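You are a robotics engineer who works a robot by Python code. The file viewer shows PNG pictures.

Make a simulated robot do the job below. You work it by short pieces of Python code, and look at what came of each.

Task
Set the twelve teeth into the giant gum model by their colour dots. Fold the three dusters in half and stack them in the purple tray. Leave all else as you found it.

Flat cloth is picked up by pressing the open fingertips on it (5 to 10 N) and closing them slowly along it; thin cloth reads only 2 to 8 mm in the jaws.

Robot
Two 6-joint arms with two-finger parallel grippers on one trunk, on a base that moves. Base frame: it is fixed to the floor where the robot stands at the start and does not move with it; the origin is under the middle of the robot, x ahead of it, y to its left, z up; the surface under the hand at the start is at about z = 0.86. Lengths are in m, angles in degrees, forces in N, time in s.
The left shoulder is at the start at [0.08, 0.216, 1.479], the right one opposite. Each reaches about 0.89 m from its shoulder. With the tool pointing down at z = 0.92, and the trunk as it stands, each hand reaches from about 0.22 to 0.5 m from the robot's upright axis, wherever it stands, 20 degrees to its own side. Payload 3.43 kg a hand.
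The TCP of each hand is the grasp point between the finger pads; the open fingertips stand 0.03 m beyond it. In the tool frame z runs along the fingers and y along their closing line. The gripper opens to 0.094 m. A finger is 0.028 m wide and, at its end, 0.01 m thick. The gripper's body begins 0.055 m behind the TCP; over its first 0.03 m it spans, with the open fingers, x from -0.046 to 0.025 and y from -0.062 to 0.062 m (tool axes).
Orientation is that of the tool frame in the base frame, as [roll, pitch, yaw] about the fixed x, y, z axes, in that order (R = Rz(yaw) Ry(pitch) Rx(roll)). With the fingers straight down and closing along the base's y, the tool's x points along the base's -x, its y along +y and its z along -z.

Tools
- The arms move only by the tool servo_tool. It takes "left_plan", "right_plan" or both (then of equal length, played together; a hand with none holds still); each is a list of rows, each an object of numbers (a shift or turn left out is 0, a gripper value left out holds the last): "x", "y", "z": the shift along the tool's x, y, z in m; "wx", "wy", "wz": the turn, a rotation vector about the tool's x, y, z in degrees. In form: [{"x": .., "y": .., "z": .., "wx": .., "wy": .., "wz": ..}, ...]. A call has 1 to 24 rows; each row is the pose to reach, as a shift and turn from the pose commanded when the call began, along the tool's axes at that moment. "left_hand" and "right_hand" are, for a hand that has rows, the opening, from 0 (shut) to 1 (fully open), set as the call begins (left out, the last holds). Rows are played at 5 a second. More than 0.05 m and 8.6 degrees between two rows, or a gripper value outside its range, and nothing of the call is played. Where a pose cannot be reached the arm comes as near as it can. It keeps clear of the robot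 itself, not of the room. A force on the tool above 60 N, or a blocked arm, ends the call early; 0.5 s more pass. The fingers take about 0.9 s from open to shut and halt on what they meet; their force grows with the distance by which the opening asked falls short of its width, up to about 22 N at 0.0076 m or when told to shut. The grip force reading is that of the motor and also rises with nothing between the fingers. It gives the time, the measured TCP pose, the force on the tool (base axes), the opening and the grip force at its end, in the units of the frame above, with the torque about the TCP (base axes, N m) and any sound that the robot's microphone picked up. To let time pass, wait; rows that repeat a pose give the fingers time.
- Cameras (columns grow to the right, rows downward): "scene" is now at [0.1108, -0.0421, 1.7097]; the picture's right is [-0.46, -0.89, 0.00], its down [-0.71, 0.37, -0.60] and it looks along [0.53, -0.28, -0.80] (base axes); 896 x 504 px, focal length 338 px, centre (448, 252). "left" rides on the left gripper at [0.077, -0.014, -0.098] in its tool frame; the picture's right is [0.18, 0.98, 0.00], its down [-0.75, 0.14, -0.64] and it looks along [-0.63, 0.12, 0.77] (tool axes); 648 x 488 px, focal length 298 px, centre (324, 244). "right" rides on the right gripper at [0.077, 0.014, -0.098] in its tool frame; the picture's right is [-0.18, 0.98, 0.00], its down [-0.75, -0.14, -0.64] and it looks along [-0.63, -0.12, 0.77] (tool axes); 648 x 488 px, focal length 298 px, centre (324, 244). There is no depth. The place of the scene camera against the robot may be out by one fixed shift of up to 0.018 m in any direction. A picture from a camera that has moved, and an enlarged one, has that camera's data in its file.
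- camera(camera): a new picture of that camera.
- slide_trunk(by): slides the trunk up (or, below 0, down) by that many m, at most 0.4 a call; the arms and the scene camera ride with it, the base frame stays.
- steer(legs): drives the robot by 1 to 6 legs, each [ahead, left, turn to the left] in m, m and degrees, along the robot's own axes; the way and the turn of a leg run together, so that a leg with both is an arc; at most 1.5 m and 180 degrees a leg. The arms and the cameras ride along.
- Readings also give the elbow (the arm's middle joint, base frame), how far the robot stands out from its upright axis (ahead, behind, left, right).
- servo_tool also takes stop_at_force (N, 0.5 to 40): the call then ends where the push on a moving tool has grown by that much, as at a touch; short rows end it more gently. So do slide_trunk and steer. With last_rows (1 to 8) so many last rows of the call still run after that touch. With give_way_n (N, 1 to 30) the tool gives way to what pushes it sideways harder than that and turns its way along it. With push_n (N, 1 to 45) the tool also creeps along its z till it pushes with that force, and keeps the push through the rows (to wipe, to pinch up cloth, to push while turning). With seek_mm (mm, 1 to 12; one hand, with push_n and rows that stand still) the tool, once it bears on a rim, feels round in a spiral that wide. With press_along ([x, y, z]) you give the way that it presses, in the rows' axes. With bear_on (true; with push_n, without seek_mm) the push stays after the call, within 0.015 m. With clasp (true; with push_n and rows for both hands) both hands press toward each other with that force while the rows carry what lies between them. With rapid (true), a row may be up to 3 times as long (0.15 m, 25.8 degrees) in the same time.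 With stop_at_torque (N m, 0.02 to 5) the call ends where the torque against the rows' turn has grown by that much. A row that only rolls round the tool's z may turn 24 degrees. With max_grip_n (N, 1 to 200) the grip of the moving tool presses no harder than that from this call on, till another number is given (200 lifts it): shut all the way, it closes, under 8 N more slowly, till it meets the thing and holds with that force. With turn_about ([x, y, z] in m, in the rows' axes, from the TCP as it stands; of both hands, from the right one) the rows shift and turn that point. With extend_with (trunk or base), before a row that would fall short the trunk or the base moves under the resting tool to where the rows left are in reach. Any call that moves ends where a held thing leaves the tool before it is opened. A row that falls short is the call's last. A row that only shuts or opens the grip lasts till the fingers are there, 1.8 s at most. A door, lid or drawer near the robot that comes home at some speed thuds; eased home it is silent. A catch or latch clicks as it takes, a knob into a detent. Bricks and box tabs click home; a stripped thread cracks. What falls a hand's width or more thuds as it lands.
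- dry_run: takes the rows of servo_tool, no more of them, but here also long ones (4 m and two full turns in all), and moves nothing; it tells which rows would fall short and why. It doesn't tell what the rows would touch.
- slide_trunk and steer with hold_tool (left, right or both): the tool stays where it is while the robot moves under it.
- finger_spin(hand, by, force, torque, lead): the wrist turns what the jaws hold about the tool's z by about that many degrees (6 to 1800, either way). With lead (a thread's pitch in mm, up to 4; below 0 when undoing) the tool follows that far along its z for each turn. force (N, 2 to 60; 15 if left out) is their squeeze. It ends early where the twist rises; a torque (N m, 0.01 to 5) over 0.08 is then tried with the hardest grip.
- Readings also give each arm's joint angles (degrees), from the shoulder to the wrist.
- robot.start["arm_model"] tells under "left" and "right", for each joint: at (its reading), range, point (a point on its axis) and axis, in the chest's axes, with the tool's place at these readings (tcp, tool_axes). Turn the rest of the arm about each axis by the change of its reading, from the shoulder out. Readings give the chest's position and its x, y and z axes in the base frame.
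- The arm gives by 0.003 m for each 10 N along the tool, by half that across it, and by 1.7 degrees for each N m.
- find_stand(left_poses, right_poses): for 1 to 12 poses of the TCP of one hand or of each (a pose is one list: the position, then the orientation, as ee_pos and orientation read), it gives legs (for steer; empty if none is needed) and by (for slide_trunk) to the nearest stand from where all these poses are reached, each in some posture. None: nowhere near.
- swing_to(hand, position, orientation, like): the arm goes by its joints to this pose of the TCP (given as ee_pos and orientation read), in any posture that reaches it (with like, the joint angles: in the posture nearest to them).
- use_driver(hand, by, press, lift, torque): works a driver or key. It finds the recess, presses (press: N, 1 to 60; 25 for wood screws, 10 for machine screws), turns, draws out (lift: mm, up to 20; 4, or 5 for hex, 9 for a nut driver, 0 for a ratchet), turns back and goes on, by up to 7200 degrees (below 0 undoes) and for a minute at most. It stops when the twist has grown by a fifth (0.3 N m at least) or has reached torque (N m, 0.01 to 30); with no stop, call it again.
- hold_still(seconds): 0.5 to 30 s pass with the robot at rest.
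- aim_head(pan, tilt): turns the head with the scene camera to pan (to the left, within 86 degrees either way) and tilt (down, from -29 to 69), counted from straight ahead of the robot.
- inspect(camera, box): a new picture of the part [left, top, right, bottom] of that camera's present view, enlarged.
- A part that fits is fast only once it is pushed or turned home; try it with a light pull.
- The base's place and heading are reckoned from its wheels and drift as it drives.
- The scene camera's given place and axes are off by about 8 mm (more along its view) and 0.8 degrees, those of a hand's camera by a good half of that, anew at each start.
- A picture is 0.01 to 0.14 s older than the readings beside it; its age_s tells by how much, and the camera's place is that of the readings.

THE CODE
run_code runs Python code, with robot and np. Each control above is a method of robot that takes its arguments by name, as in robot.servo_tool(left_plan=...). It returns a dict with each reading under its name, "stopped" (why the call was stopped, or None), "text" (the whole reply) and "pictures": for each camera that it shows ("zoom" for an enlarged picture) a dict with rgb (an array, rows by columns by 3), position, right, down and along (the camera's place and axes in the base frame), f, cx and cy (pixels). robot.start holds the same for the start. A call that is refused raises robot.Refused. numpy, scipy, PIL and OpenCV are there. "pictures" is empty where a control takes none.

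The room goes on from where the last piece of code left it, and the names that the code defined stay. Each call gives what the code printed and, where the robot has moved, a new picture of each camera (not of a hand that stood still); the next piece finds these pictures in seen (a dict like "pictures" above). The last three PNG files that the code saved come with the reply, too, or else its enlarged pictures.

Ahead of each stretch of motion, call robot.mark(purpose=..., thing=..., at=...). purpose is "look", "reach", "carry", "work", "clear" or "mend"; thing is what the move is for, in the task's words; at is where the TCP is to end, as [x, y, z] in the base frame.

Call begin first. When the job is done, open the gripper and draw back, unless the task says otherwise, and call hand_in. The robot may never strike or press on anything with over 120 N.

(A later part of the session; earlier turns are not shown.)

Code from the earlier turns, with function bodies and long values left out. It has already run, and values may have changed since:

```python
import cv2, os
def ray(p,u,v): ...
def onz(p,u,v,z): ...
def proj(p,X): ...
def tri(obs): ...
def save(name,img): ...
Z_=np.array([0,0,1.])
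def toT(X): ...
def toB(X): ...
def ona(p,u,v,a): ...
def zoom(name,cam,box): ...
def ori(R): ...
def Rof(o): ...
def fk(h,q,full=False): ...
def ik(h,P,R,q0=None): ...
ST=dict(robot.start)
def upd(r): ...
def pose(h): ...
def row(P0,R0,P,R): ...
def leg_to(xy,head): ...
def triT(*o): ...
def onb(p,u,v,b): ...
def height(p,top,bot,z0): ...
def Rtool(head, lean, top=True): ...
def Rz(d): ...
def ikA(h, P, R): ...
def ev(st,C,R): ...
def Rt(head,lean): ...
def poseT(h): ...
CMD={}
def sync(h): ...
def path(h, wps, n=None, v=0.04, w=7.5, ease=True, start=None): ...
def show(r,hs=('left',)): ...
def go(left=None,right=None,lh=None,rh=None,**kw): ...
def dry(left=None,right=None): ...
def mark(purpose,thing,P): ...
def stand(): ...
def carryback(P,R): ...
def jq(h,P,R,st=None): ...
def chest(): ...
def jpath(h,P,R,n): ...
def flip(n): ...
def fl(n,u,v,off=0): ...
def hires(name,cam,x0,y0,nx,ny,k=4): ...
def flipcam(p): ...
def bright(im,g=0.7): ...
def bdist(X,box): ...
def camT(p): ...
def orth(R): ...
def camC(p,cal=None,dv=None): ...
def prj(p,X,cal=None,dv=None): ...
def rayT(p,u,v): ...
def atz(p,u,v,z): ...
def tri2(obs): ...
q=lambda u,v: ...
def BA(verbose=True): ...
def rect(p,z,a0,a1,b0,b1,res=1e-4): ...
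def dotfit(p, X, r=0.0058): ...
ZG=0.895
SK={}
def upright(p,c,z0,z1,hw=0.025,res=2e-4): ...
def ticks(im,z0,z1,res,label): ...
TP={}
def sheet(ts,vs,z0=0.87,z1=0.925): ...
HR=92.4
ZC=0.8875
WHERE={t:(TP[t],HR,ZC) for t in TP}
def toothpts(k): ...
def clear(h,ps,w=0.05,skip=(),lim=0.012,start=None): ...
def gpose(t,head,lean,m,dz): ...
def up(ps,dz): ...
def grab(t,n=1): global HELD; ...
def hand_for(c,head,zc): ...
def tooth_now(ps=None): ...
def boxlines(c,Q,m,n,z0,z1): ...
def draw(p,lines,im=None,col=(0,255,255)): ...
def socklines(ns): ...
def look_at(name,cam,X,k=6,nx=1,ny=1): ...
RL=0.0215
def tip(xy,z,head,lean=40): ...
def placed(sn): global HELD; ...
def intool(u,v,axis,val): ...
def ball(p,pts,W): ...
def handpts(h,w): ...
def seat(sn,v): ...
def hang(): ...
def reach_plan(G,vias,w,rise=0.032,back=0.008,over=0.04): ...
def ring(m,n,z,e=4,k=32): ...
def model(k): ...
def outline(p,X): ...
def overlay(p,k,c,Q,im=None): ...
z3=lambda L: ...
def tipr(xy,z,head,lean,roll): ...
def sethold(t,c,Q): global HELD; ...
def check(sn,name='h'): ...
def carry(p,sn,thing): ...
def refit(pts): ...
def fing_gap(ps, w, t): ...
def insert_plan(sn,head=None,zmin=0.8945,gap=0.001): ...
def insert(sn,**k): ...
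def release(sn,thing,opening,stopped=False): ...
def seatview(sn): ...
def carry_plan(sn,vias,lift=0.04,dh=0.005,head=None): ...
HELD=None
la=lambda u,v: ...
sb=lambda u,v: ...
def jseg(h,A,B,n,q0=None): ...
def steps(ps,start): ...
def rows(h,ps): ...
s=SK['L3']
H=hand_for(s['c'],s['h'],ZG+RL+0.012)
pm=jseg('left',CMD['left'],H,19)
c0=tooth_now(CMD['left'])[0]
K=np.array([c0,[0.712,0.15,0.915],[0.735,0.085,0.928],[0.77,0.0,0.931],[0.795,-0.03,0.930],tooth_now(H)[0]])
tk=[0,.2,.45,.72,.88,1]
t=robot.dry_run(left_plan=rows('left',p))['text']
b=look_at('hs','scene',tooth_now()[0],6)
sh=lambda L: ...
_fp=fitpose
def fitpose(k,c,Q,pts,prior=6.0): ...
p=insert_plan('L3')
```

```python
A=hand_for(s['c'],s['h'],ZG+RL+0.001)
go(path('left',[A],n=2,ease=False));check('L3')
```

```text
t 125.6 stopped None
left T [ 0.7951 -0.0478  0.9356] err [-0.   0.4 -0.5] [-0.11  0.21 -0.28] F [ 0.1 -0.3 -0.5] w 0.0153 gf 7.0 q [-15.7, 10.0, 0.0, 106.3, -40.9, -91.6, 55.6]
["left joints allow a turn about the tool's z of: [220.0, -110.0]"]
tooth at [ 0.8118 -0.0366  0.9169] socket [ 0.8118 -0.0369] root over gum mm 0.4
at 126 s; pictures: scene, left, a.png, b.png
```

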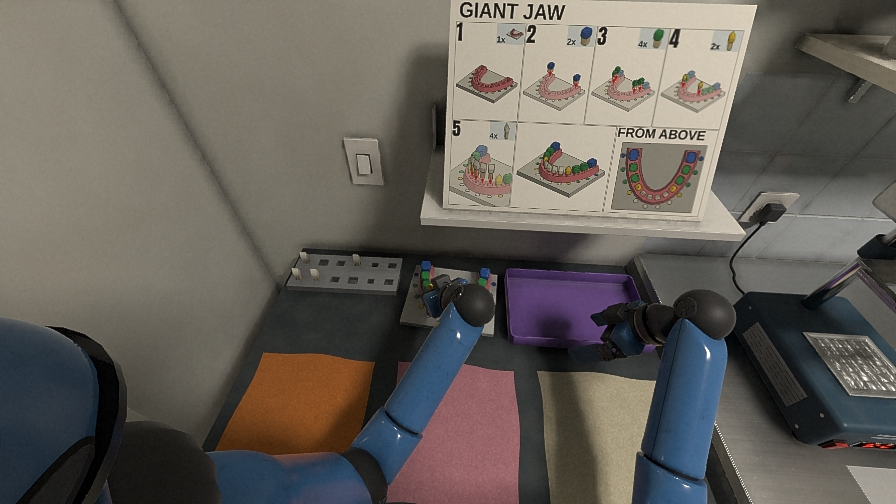

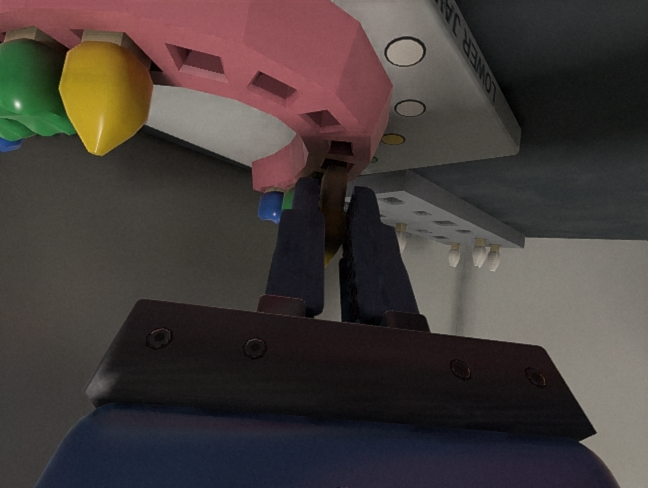

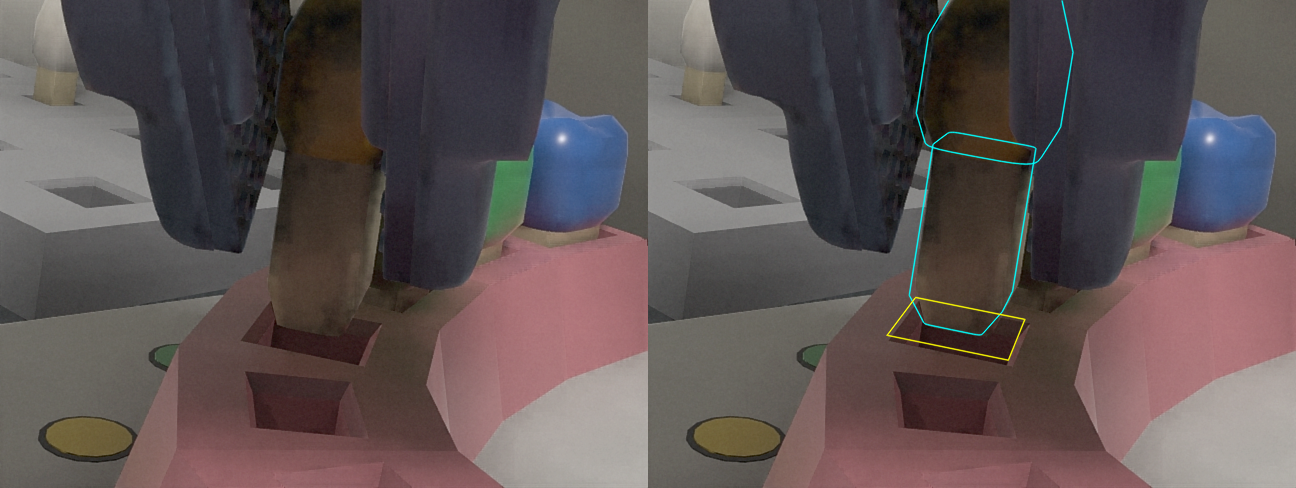

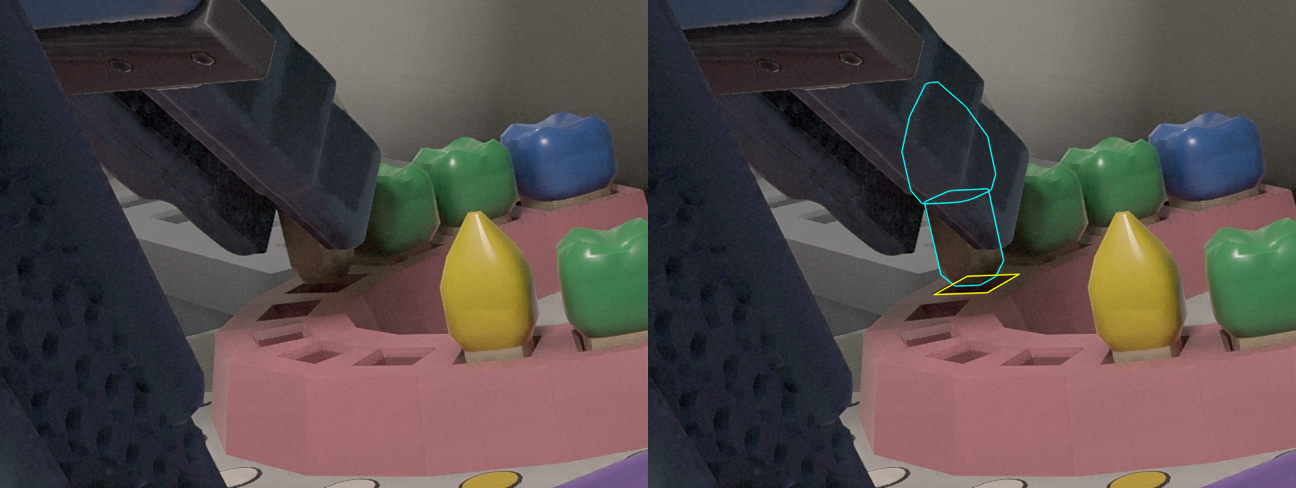

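```python
p=insert_plan('L3',gap=0.0)[1:]
r=go(p,stop_at_force=6);print(tooth_now()[0]);check('L3')
if not r['stopped']:
    release('L3','fallen yellow canine',0.24);seatview('L3')
```

```text
ends 12.3 mm over the floor {'b2': 4.3}
t 126.6 stopped None
left T [ 0.795  -0.0483  0.9255] err [-0.1 -0.1 -0.6] [-0.11  0.21 -0.28] F [ 0.8  0.  -0.4] w 0.0153 gf 6.9 q [-15.7, 9.5, 0.0, 105.1, -40.9, -90.3, 56.8]
["left joints allow a turn about the tool's z of: [230.0, -110.0]"]
[ 0.8117 -0.0371  0.9068]
tooth at [ 0.8117 -0.0371  0.9068] socket [ 0.8118 -0.0369] root over gum mm -9.7
t 127.4 stopped None
left T [ 0.7953 -0.0485  0.9261] err [ 0.2 -0.2 -0. ] [-0.11  0.21  0.22] F [ 0.4  0.2 -1.1] w 0.0224 gf 0.1 q [-15.8, 9.8, 0.0, 104.8, -41.2, -90.7, 57.2]
["left joints allow a turn about the tool's z of: [230.0, -110.0]"]
at 127 s; pictures: scene, left, a.png, b.png, c.png
```

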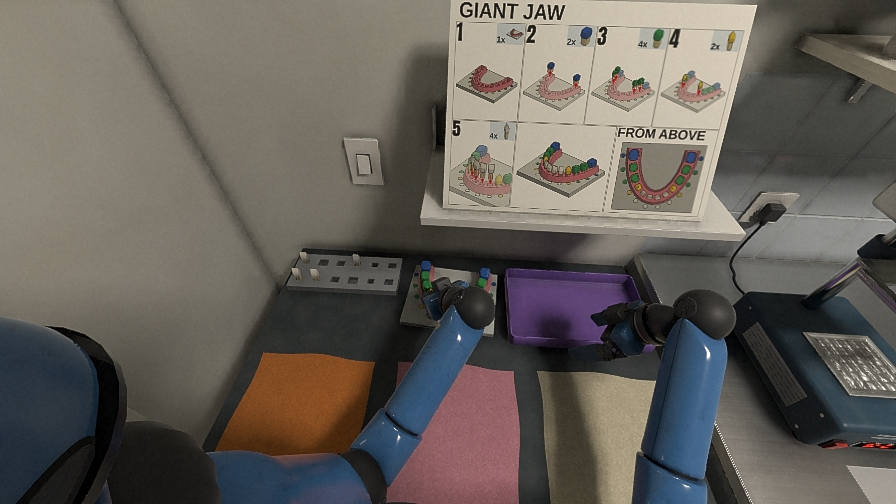

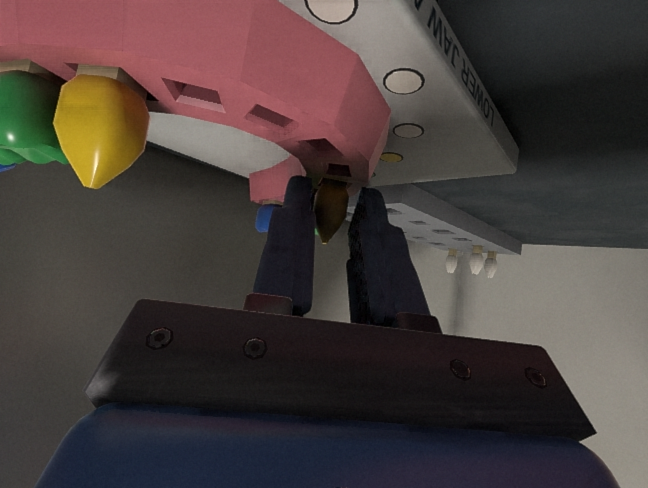

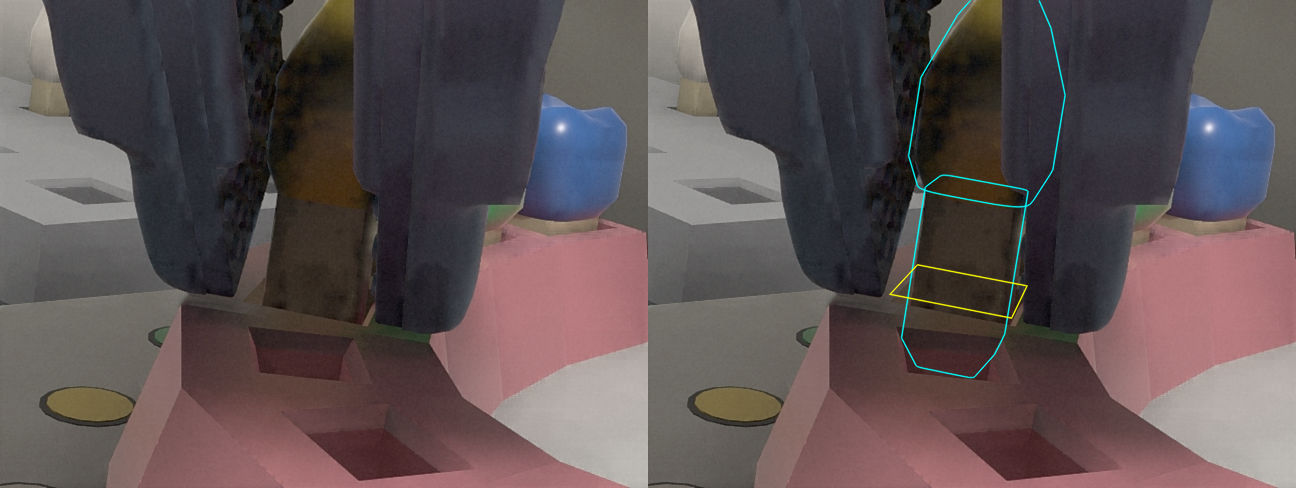

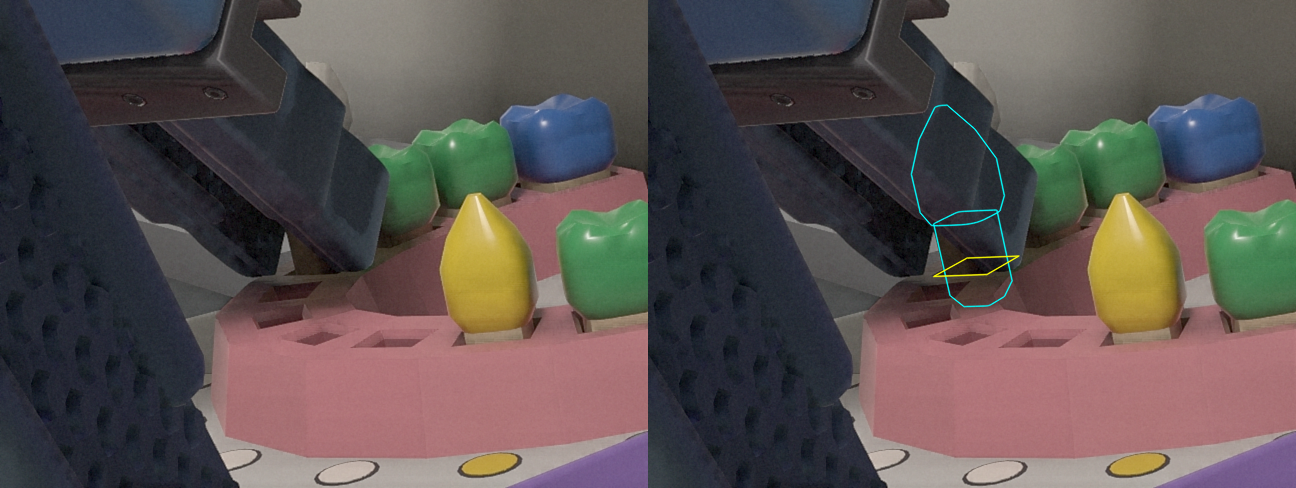

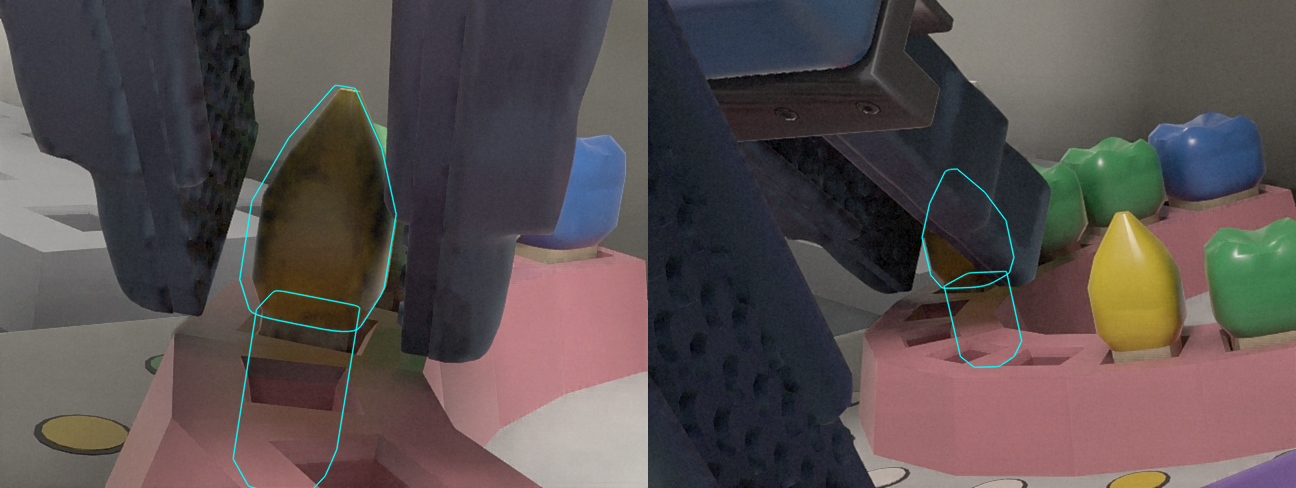

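```python
LI=30
def gposem(t,h0=0.017):
    c,hh,z=WHERE[t];return tip(c,z+h0+0.0004,hh-90,LI)
def grabm(t):
    global HELD
    go([CMD['left']],lh=0.0)
    P,R=poseT('left');c,hh,z=WHERE[t]
    p=R.T@(np.array([c[0],c[1],z])-P);off=p[1];p[1]=0
    u=R.T@Z_;u[1]=0;u/=np.linalg.norm(u);x=np.array([0,1.,0])
    HELD=dict(t=t,p=p,R=np.stack([x,np.cross(u,x),u],1));print('held',p,'side offset mm',round(off*1000,1),'heading',hang()[1])
for n in['R1','R2']:SK[n]['h']+=180
G=gposem('f1')
p=reach_plan(G,[(0.79,0.04,0.942,24,38),(0.815,0.19,0.94,8,32)],0.028,rise=0.036,back=0.012,over=0.026)
t=robot.dry_run(left_plan=rows('left',p))['text'];print(t)
```

```text
12
clear {'finger/gum': np.float64(4.9), 'finger/f0': np.float64(13.5), 'finger/f1': np.float64(5.7), 'finger/b2': np.float64(5.6), 'finger/f4': np.float64(0.9)} J4min 99.0 J6min -96.0
every row is in reach
at 127 s; pictures: scene
```

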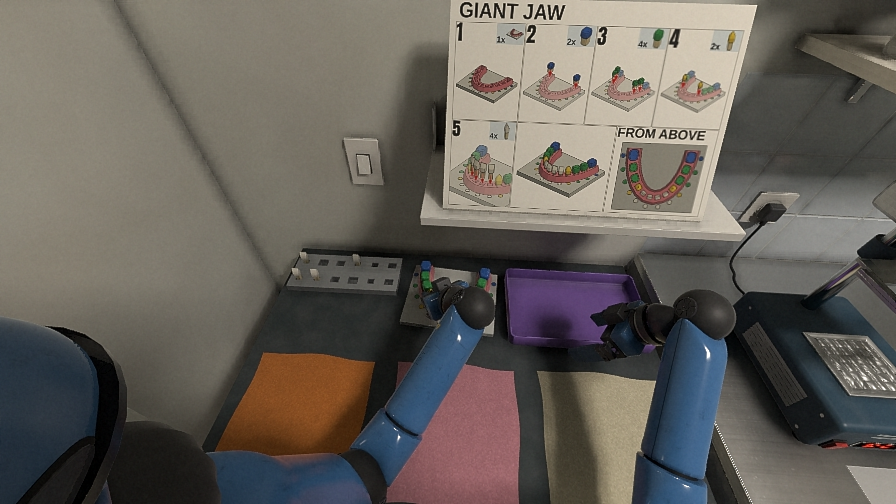

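```python
def reach_plan(G,vias,w,rise=0.032,back=0.008,over=0.04):
    P,R=CMD['left'];d=R[:,2]*[1,1,0];d=d/np.linalg.norm(d)
    r0=[(P+[0,0,rise*.35]-d*back*.3,R),(P+[0,0,rise]-d*back,R)]
    wp=[tip(v[:2],*v[2:]) for v in vias]+[up(G,over),up(G,0.008)]
    p=r0+path('left',wp,start=r0[1])+[G];print(len(p));clear('left',p,w,lim=0.016);return p
p=reach_plan(G,[(0.79,0.04,0.942,24,38),(0.815,0.19,0.94,8,32)],0.028,rise=0.036,back=0.014,over=0.026)
mark('reach','white incisor',G[0]);r=go(p,lh=0.30)
X=np.r_[TP['f1'],ZC];a=look_at('g','left',X+[0,0,.005],4);save('a.png',np.hstack([bright(a['rgb']),overlay(a,'W',X,Rz(HR))]))
```

```text
13
clear {'finger/gum': np.float64(3.0), 'finger/f0': np.float64(13.5), 'finger/f1': np.float64(6.0), 'finger/b2': np.float64(4.1), 'finger/f4': np.float64(5.1)} J4min 99.0 J6min -96.0
t 130.4 stopped None
left T [0.8393 0.2649 0.9303] err [ 0.2  0.1 -0.6] [-0.1   0.2   0.15] F [-0.8  0.9 -0.2] w 0.0282 gf 0.0 q [39.6, 19.2, 0.0, 99.2, 10.9, -90.4, -19.3]
["left joints allow a turn about the tool's z of: [150.0, -190.0]"]
at 130 s; pictures: scene, left, a.png
```

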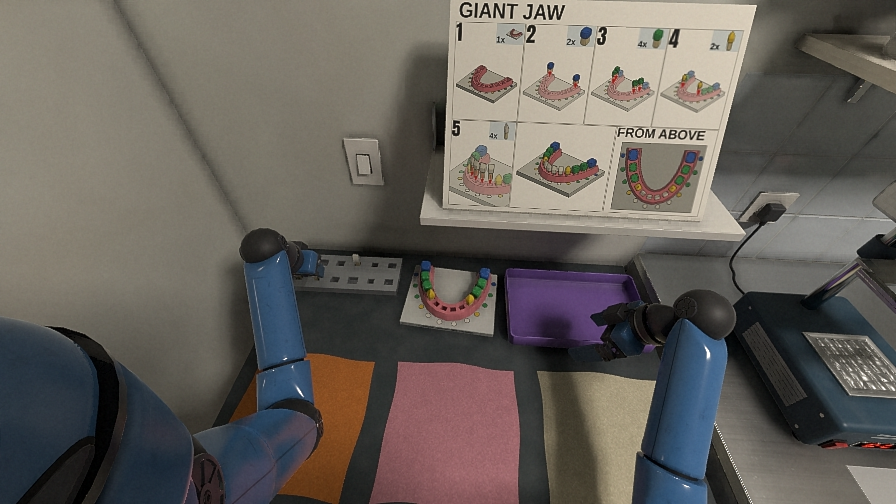

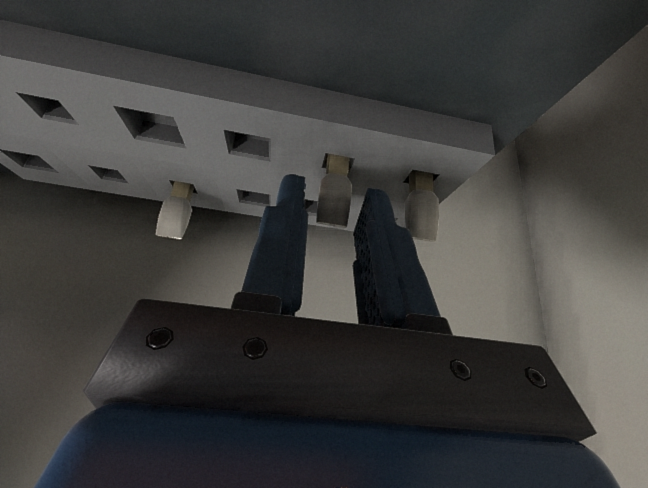

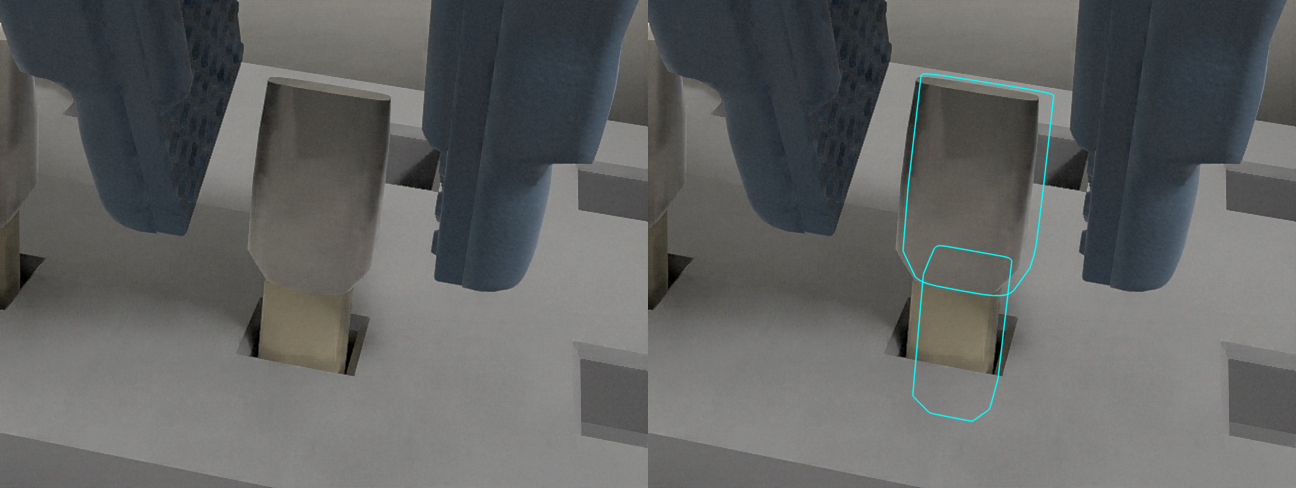

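```python
_m=model
def model(k):
    if k!='W':return _m(k)
    rm,rn=.0108,.0085
    return np.vstack([ring(.0125,.0100,.001),ring(.0168,.013,.005),ring(.0168,.013,.013),ring(.0163,.008,.020),ring(.0151,.002,.0267)]),np.vstack([ring(rm,rn,.001,10),ring(rm,rn,-.0175,10),ring(rm-.003,rn-.003,-.021,10)])
grabm('f1')
a=look_at('g','left',tooth_now()[0],4)
mark('carry','white incisor',hand_for(SK['L1']['c'],SK['L1']['h'],0.8955)[0])
B0=CMD['left'];go([up(B0,0.001*i) for i in range(1,8)])
a2=look_at('g2','left',tooth_now()[0],4);save('a.png',np.hstack([overlay(a,'W',*tooth_now(a['tcp'])),overlay(a2,'W',*tooth_now())]))
```

```text
t 132.1 stopped None
left T [0.8397 0.2649 0.9303] err [ 0.6  0.  -0.6] [-0.1   0.3   0.15] F [-0.6  0.6 -1. ] w 0.015 gf 6.7 q [39.5, 19.2, 0.0, 99.2, 10.8, -90.5, -19.2]
["left joints allow a turn about the tool's z of: [150.0, -190.0]"]
held [0.0087 0.     0.0443] side offset mm 0.0 heading 92.4
t 133.8 stopped None
left T [0.8396 0.2648 0.9371] err [ 0.5 -0.  -0.8] [-0.1   0.3   0.15] F [-0.1  0.9 -2.1] w 0.015 gf 6.1 q [39.5, 19.6, 0.0, 99.9, 10.8, -91.6, -19.0]
["left joints allow a turn about the tool's z of: [150.0, -190.0]"]
at 134 s; pictures: scene, left, a.png
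```

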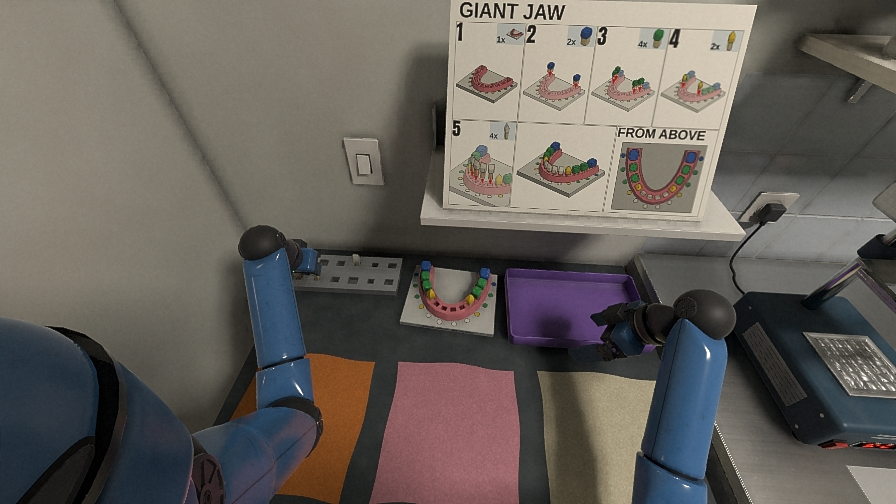

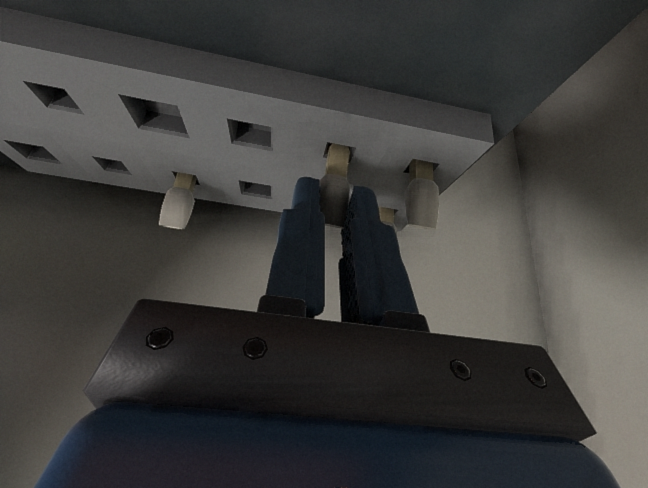

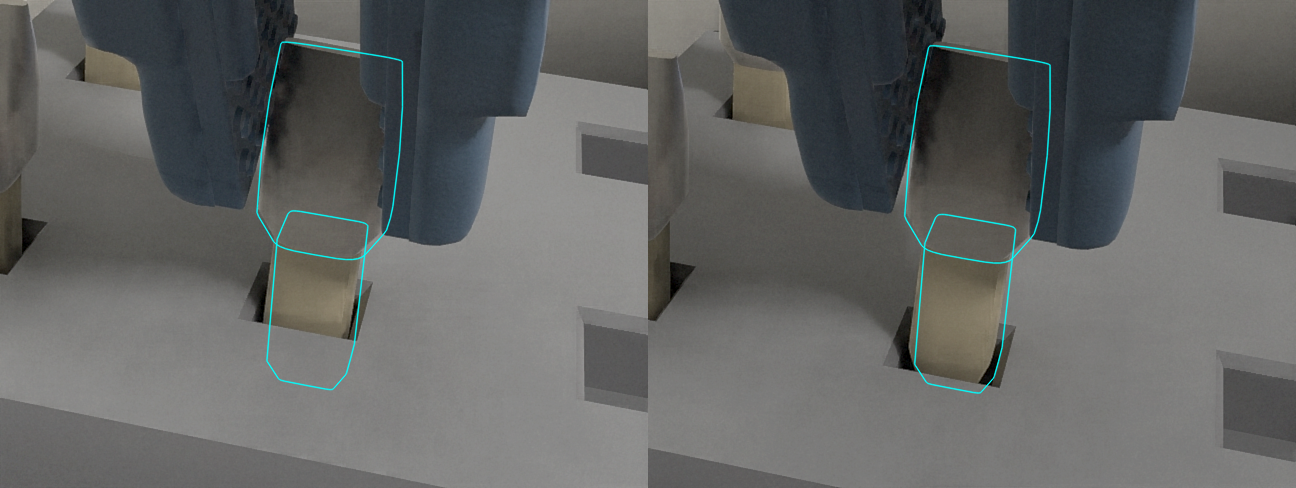

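```python
def carry_inc(sn,vias,rows0,lift):
    s=SK[sn];ZH=ZG+RL+0.004;B0=CMD['left'];r0=[up(B0,z) for z in rows0]
    nb=np.array([-np.sin(np.radians(s['h'])),np.cos(np.radians(s['h']))])
    wp=[up(B0,lift)]+[hand_for(v[:2],v[2],v[3]) for v in vias]+[hand_for(s['c']+nb*0.018,s['h'],ZH+0.004),hand_for(s['c']+nb*0.003,s['h'],ZH+0.002)]
    p=r0+path('left',wp,start=r0[-1],v=0.034)+[hand_for(s['c'],s['h'],ZH)]
    print(len(p),'approach from',nb);clear('left',p[len(r0):],0.016,lim=0.02,start=r0[-1]);return p
p=carry_inc('L1',[(0.80,0.20,88,0.922),(0.762,0.03,80,0.926),(0.757,-0.04,75,0.926)],[0.005,0.013],0.02)
t=robot.dry_run(left_plan=rows('left',p))['text'];print(t)
if 'every row' in t:carry(p,'L1','white incisor')
```

```text
16 approach from [-0.9587  0.2843]
clear {'held/rack': np.float64(8.6), 'held/gum': np.float64(4.0)} J4min 102.0 J6min -103.0
every row is in reach
t 137.5 stopped None
left T [ 0.7703 -0.0663  0.9631] err [-0.4  0.3 -0.2] [-0.25  0.07  0.07] F [ 0.1  0.3 -0.3] w 0.015 gf 6.5 q [-2.7, 9.1, 0.0, 120.3, -0.4, -99.8, 1.1]
["left joints allow a turn about the tool's z of: [170.0, -170.0]"]
tooth at [ 0.7841 -0.0706  0.9203] socket [ 0.7845 -0.0707] root over gum mm 3.8
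at 137 s; pictures: scene, left, a.png, b.png
```

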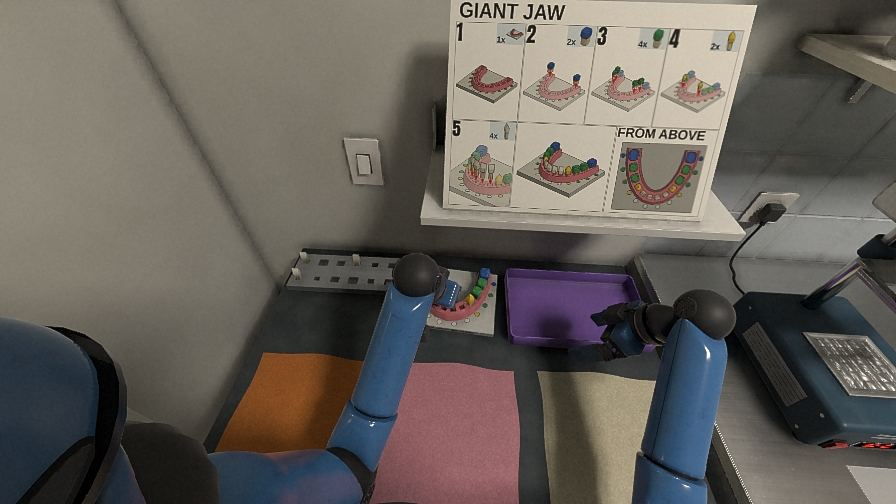

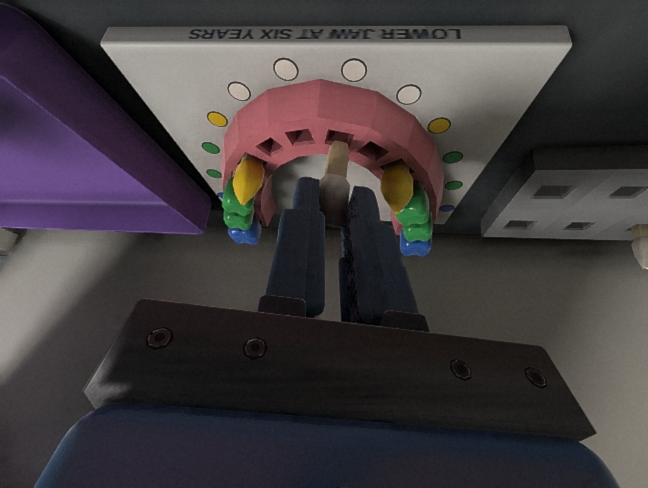

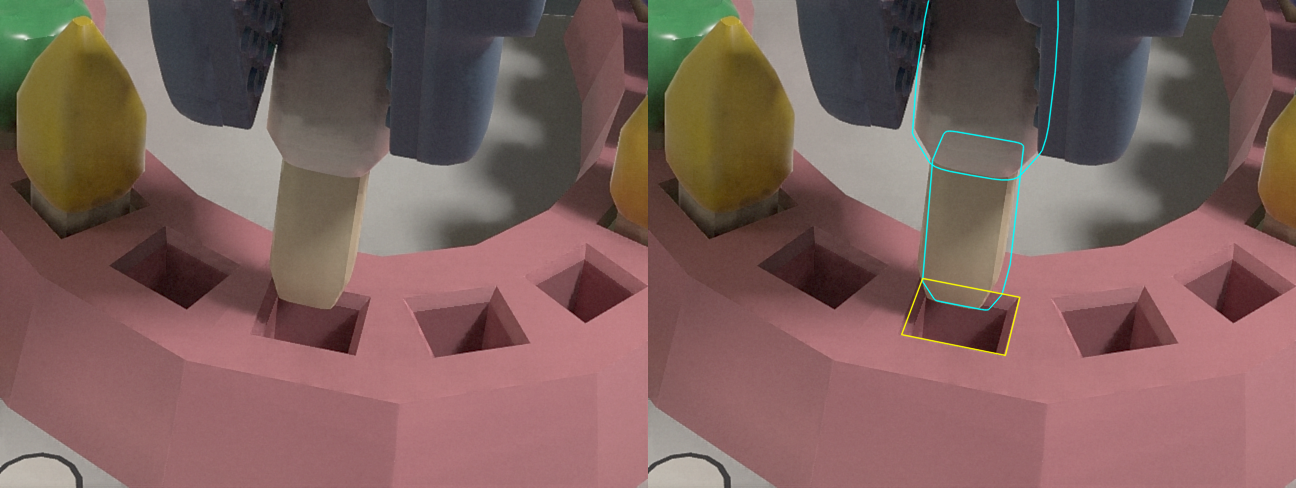

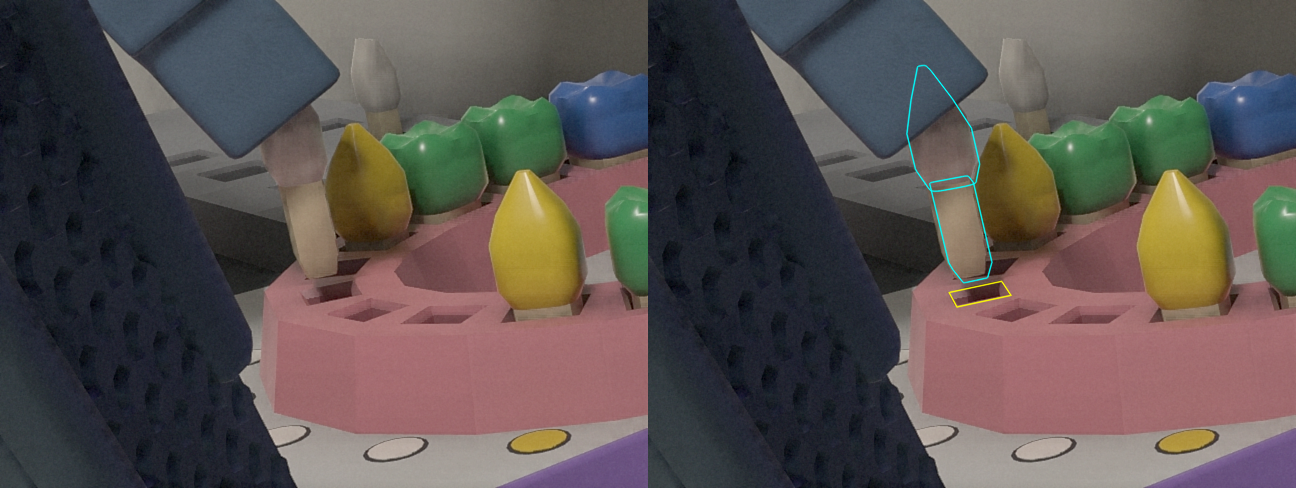

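```python
def sh(L,du,dv):return [(u+du,v+dv) for u,v in L]
refit([('hl','r',sh([(283,170),(277,220),(271,275),(281,299),(305,304),(331,308),(366,185),(360,235),(354,280)],2,0)),('hl','c',sh([(267,128),(274,70),(310,171),(355,177)],2,0)),
('hr','r',sh([(283,200),(293,250),(307,277),(333,275),(326,195),(338,255)],2,0)),('hr','c',sh([(262,150),(275,180),(322,125),(327,160)],2,0))])
r=insert('L1');check('L1')
```

```text
rms mm 0.2010087212043671
shift mm [-0.2  0.1  0.6] turn [ 1.6 -1.9  0.7]
ends -0.7 mm over the floor {'f4': 13.8}
t 139.0 stopped None
left T [ 0.7708 -0.0643  0.9376] err [0.6 0.3 1.3] [ 0.03 -0.04  0.01] F [0.1 0.6 4.1] w 0.015 gf 7.1 q [-1.3, 6.0, 0.0, 118.5, 2.2, -93.1, 0.2]
["left joints allow a turn about the tool's z of: [170.0, -170.0]"]
tooth [ 0.7851 -0.0704  0.8958]
tooth at [ 0.7851 -0.0704  0.8958] socket [ 0.7845 -0.0707] root over gum mm -20.7
at 139 s; pictures: scene, left, a.png, b.png
```

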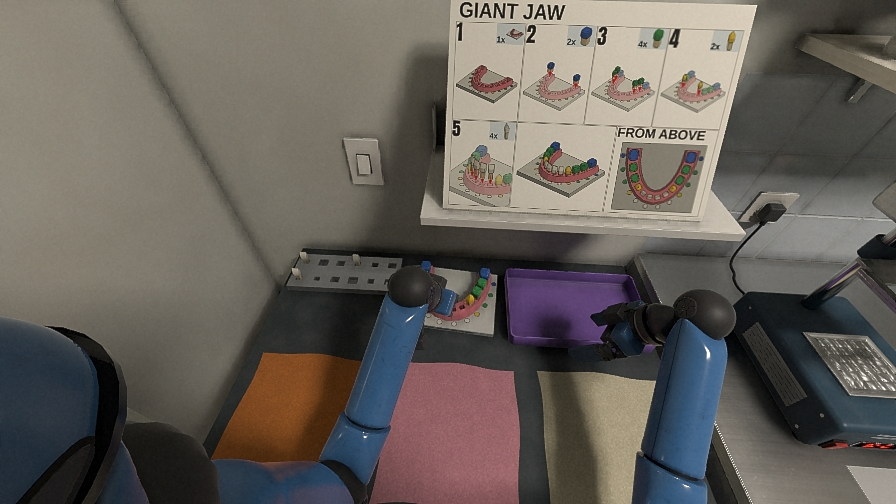

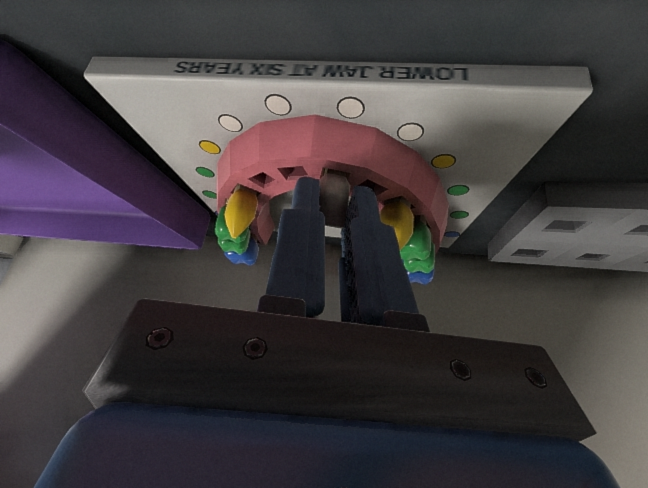

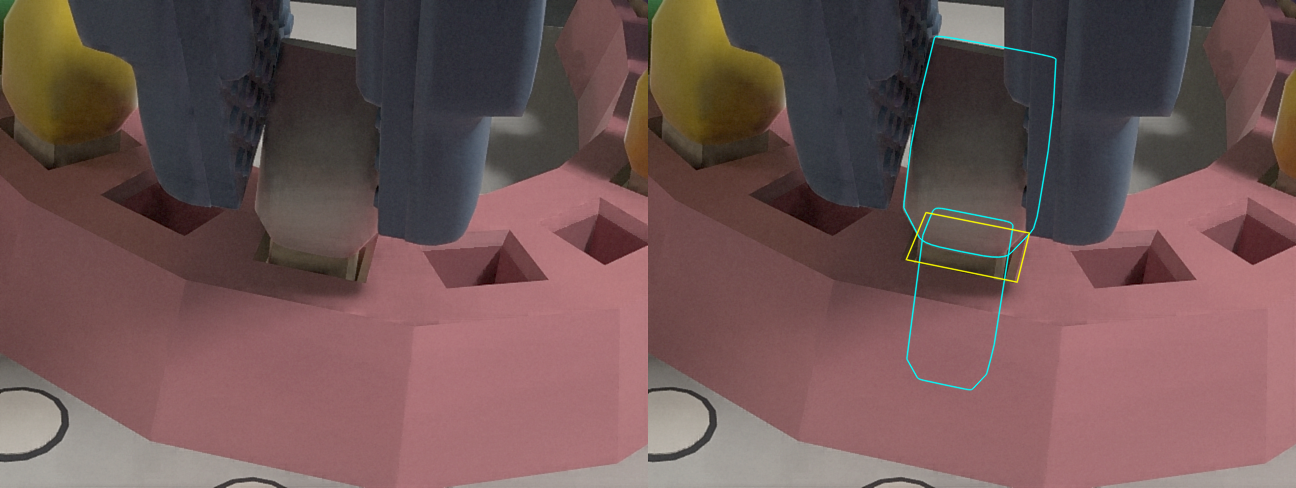

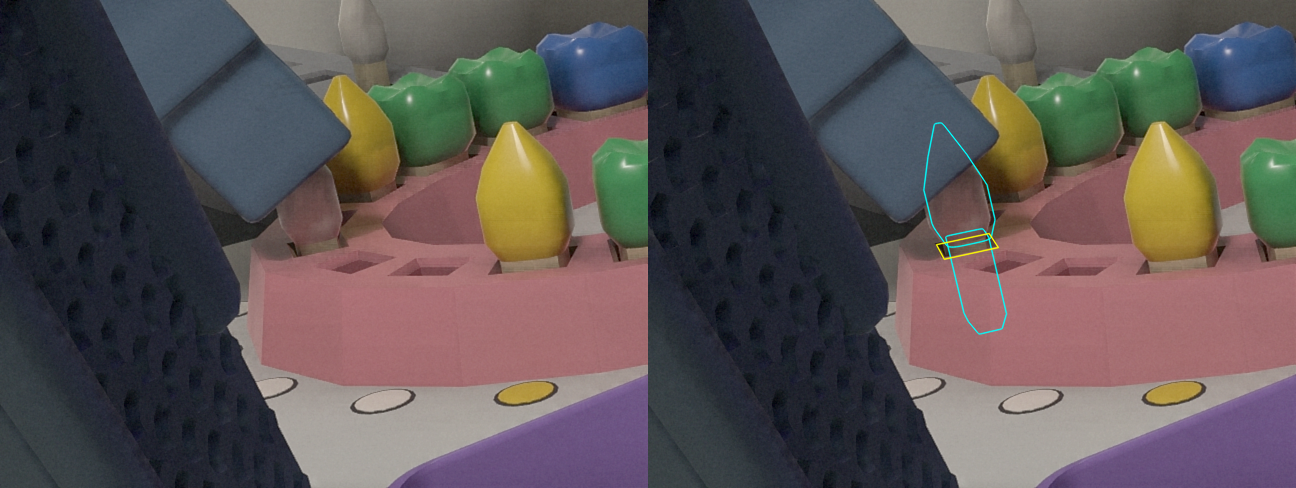

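```python
release('L1','white incisor',0.30)
G=gposem('b3',0.0165)
p=reach_plan(G,[(0.80,0.05,0.942,-6,32),(0.87,0.15,0.936,2,30)],0.028,rise=0.022,back=0.012,over=0.022)
t=robot.dry_run(left_plan=rows('left',p))['text'];print(t)
def pre(t_):
    X=np.r_[TP[t_],ZC];a=look_at('g','left',X+[0,0,.005],4);save('a.png',np.hstack([bright(a['rgb']),overlay(a,'W',X,Rz(HR))]))
if 'every row' in t:
    mark('reach','white incisor',G[0]);r=go(p);pre('b3')
```

```text
t 139.7 stopped None
left T [ 0.7704 -0.0645  0.9359] err [ 0.2  0.1 -0.4] [ 0.   -0.14 -0.09] F [-0.3  1.   1.4] w 0.0279 gf 0.1 q [-1.3, 5.8, 0.0, 118.4, 2.2, -92.8, 0.2]
["left joints allow a turn about the tool's z of: [170.0, -170.0]"]
12
clear {'finger/gum': np.float64(9.5), 'finger/f1': np.float64(4.8), 'finger/b3': np.float64(5.5), 'finger/f4': np.float64(6.1)} J4min 93.0 J6min -98.0
every row is in reach
t 142.6 stopped None
left T [0.8991 0.1748 0.9301] err [ 0.2  0.7 -0.3] [-0.08 -0.1  -0.15] F [-0.4 -0.3 -0.8] w 0.0279 gf 0.1 q [26.8, 23.3, 0.0, 92.7, 4.9, -86.3, -8.6]
["left joints allow a turn about the tool's z of: [160.0, -180.0]"]
at 143 s; pictures: scene, left, a.png
```

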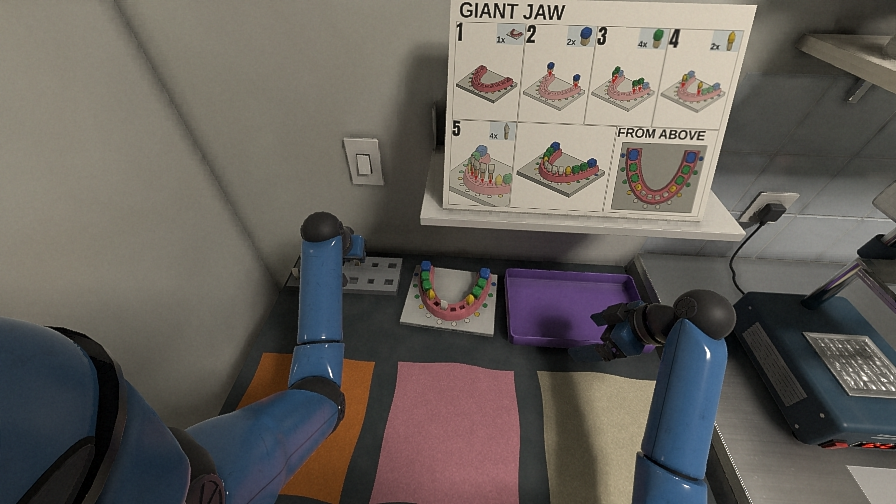

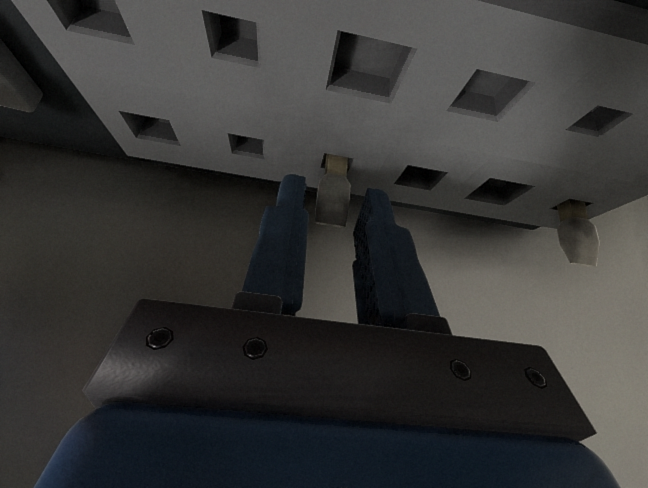

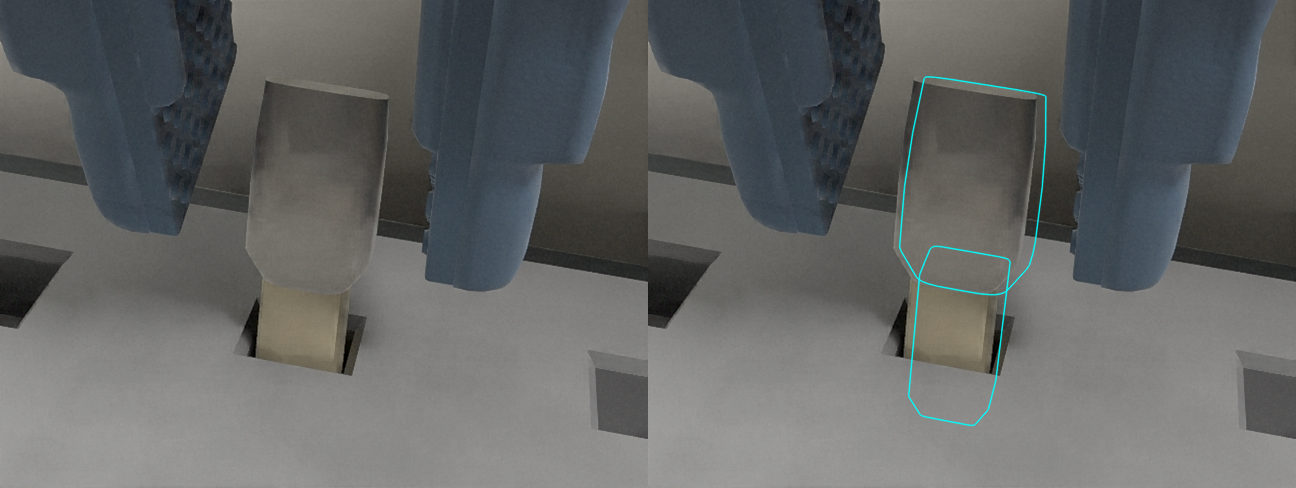

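```python
grabm('b3')
p=carry_inc('R2',[(0.83,0.135,94,0.922),(0.765,0.03,102,0.926),(0.752,-0.075,114,0.926)],[0.004,0.010,0.018],0.027)
t=robot.dry_run(left_plan=rows('left',p))['text'];print(t)
if 'every row' in t and ST['left_gripper_width']>0.013:carry(p,'R2','white incisor')
```

```text
t 144.2 stopped None
left T [0.8988 0.1745 0.93  ] err [-0.1  0.4 -0.4] [-0.08 -0.1  -0.15] F [ 0.   0.1 -1.4] w 0.015 gf 6.1 q [26.8, 23.3, 0.0, 92.7, 4.9, -86.3, -8.6]
["left joints allow a turn about the tool's z of: [160.0, -180.0]"]
held [0.0083 0.     0.0443] side offset mm -0.3 heading 92.4
17 approach from [-0.8401 -0.5425]
clear {'finger/b4': np.float64(7.7), 'held/rack': np.float64(6.8), 'held/gum': np.float64(4.0), 'held/f1': np.float64(12.4), 'held/b4': np.float64(4.1)} J4min 95.0 J6min -111.0
every row is in reach
t 146.6 stopped stopped in row 11 (left hand): the held thing left the tool; the commanded pose is now the measured one
left T [0.7528 0.0303 0.9682] err [-26.1 150.7   5.2] [  0.12  -0.06 -20.8 ] F [ 1.   1.5 -1.3] w 0.0 gf 0.1 q [3.8, 5.1, 0.0, 126.6, -11.8, -103.2, 17.5]
["left joints allow a turn about the tool's z of: [190.0, -150.0]", 'stopped in row 11 (left hand): the held thing left the tool; the commanded pose is now the measured one']
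at 147 s; pictures: scene, left
```

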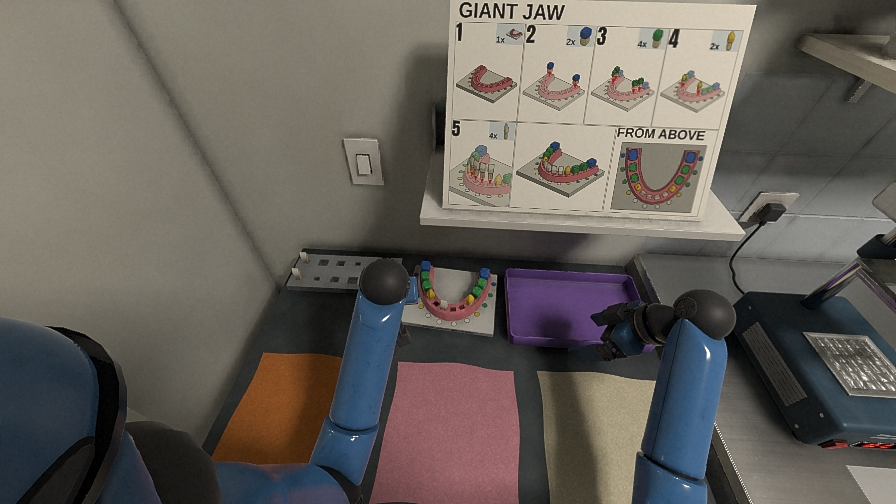

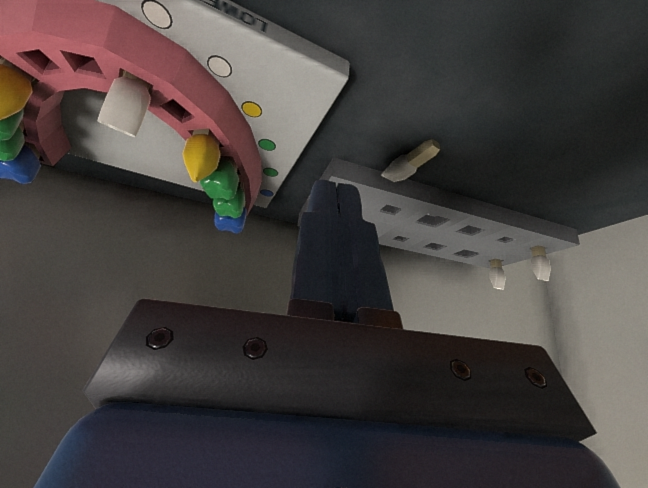

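```python
HELD=None;WHERE.pop('b3')
l_=flipcam(dict(seen['left'],cam='left'));X=atz(l_,648-411,488-161,0.868);print(X,atz(l_,648-436,488-147,0.865),atz(l_,648-385,488-176,0.868))
a=look_at('w1l','left',X,6);c=look_at('w1r','right',X,6);b=look_at('w1s','scene',X,6)
save('a.png',bright(cv2.resize(a['rgb'],None,fx=2,fy=2,interpolation=cv2.INTER_CUBIC),.6));save('b.png',bright(b['rgb']));save('c.png',bright(cv2.resize(c['rgb'],None,fx=2,fy=2,interpolation=cv2.INTER_CUBIC),.6))
```

```text
[0.8004 0.1058 0.868 ] [0.7821 0.1136 0.865 ] [0.827  0.0997 0.868 ]
at 147 s; pictures: a.png, b.png, c.png
```

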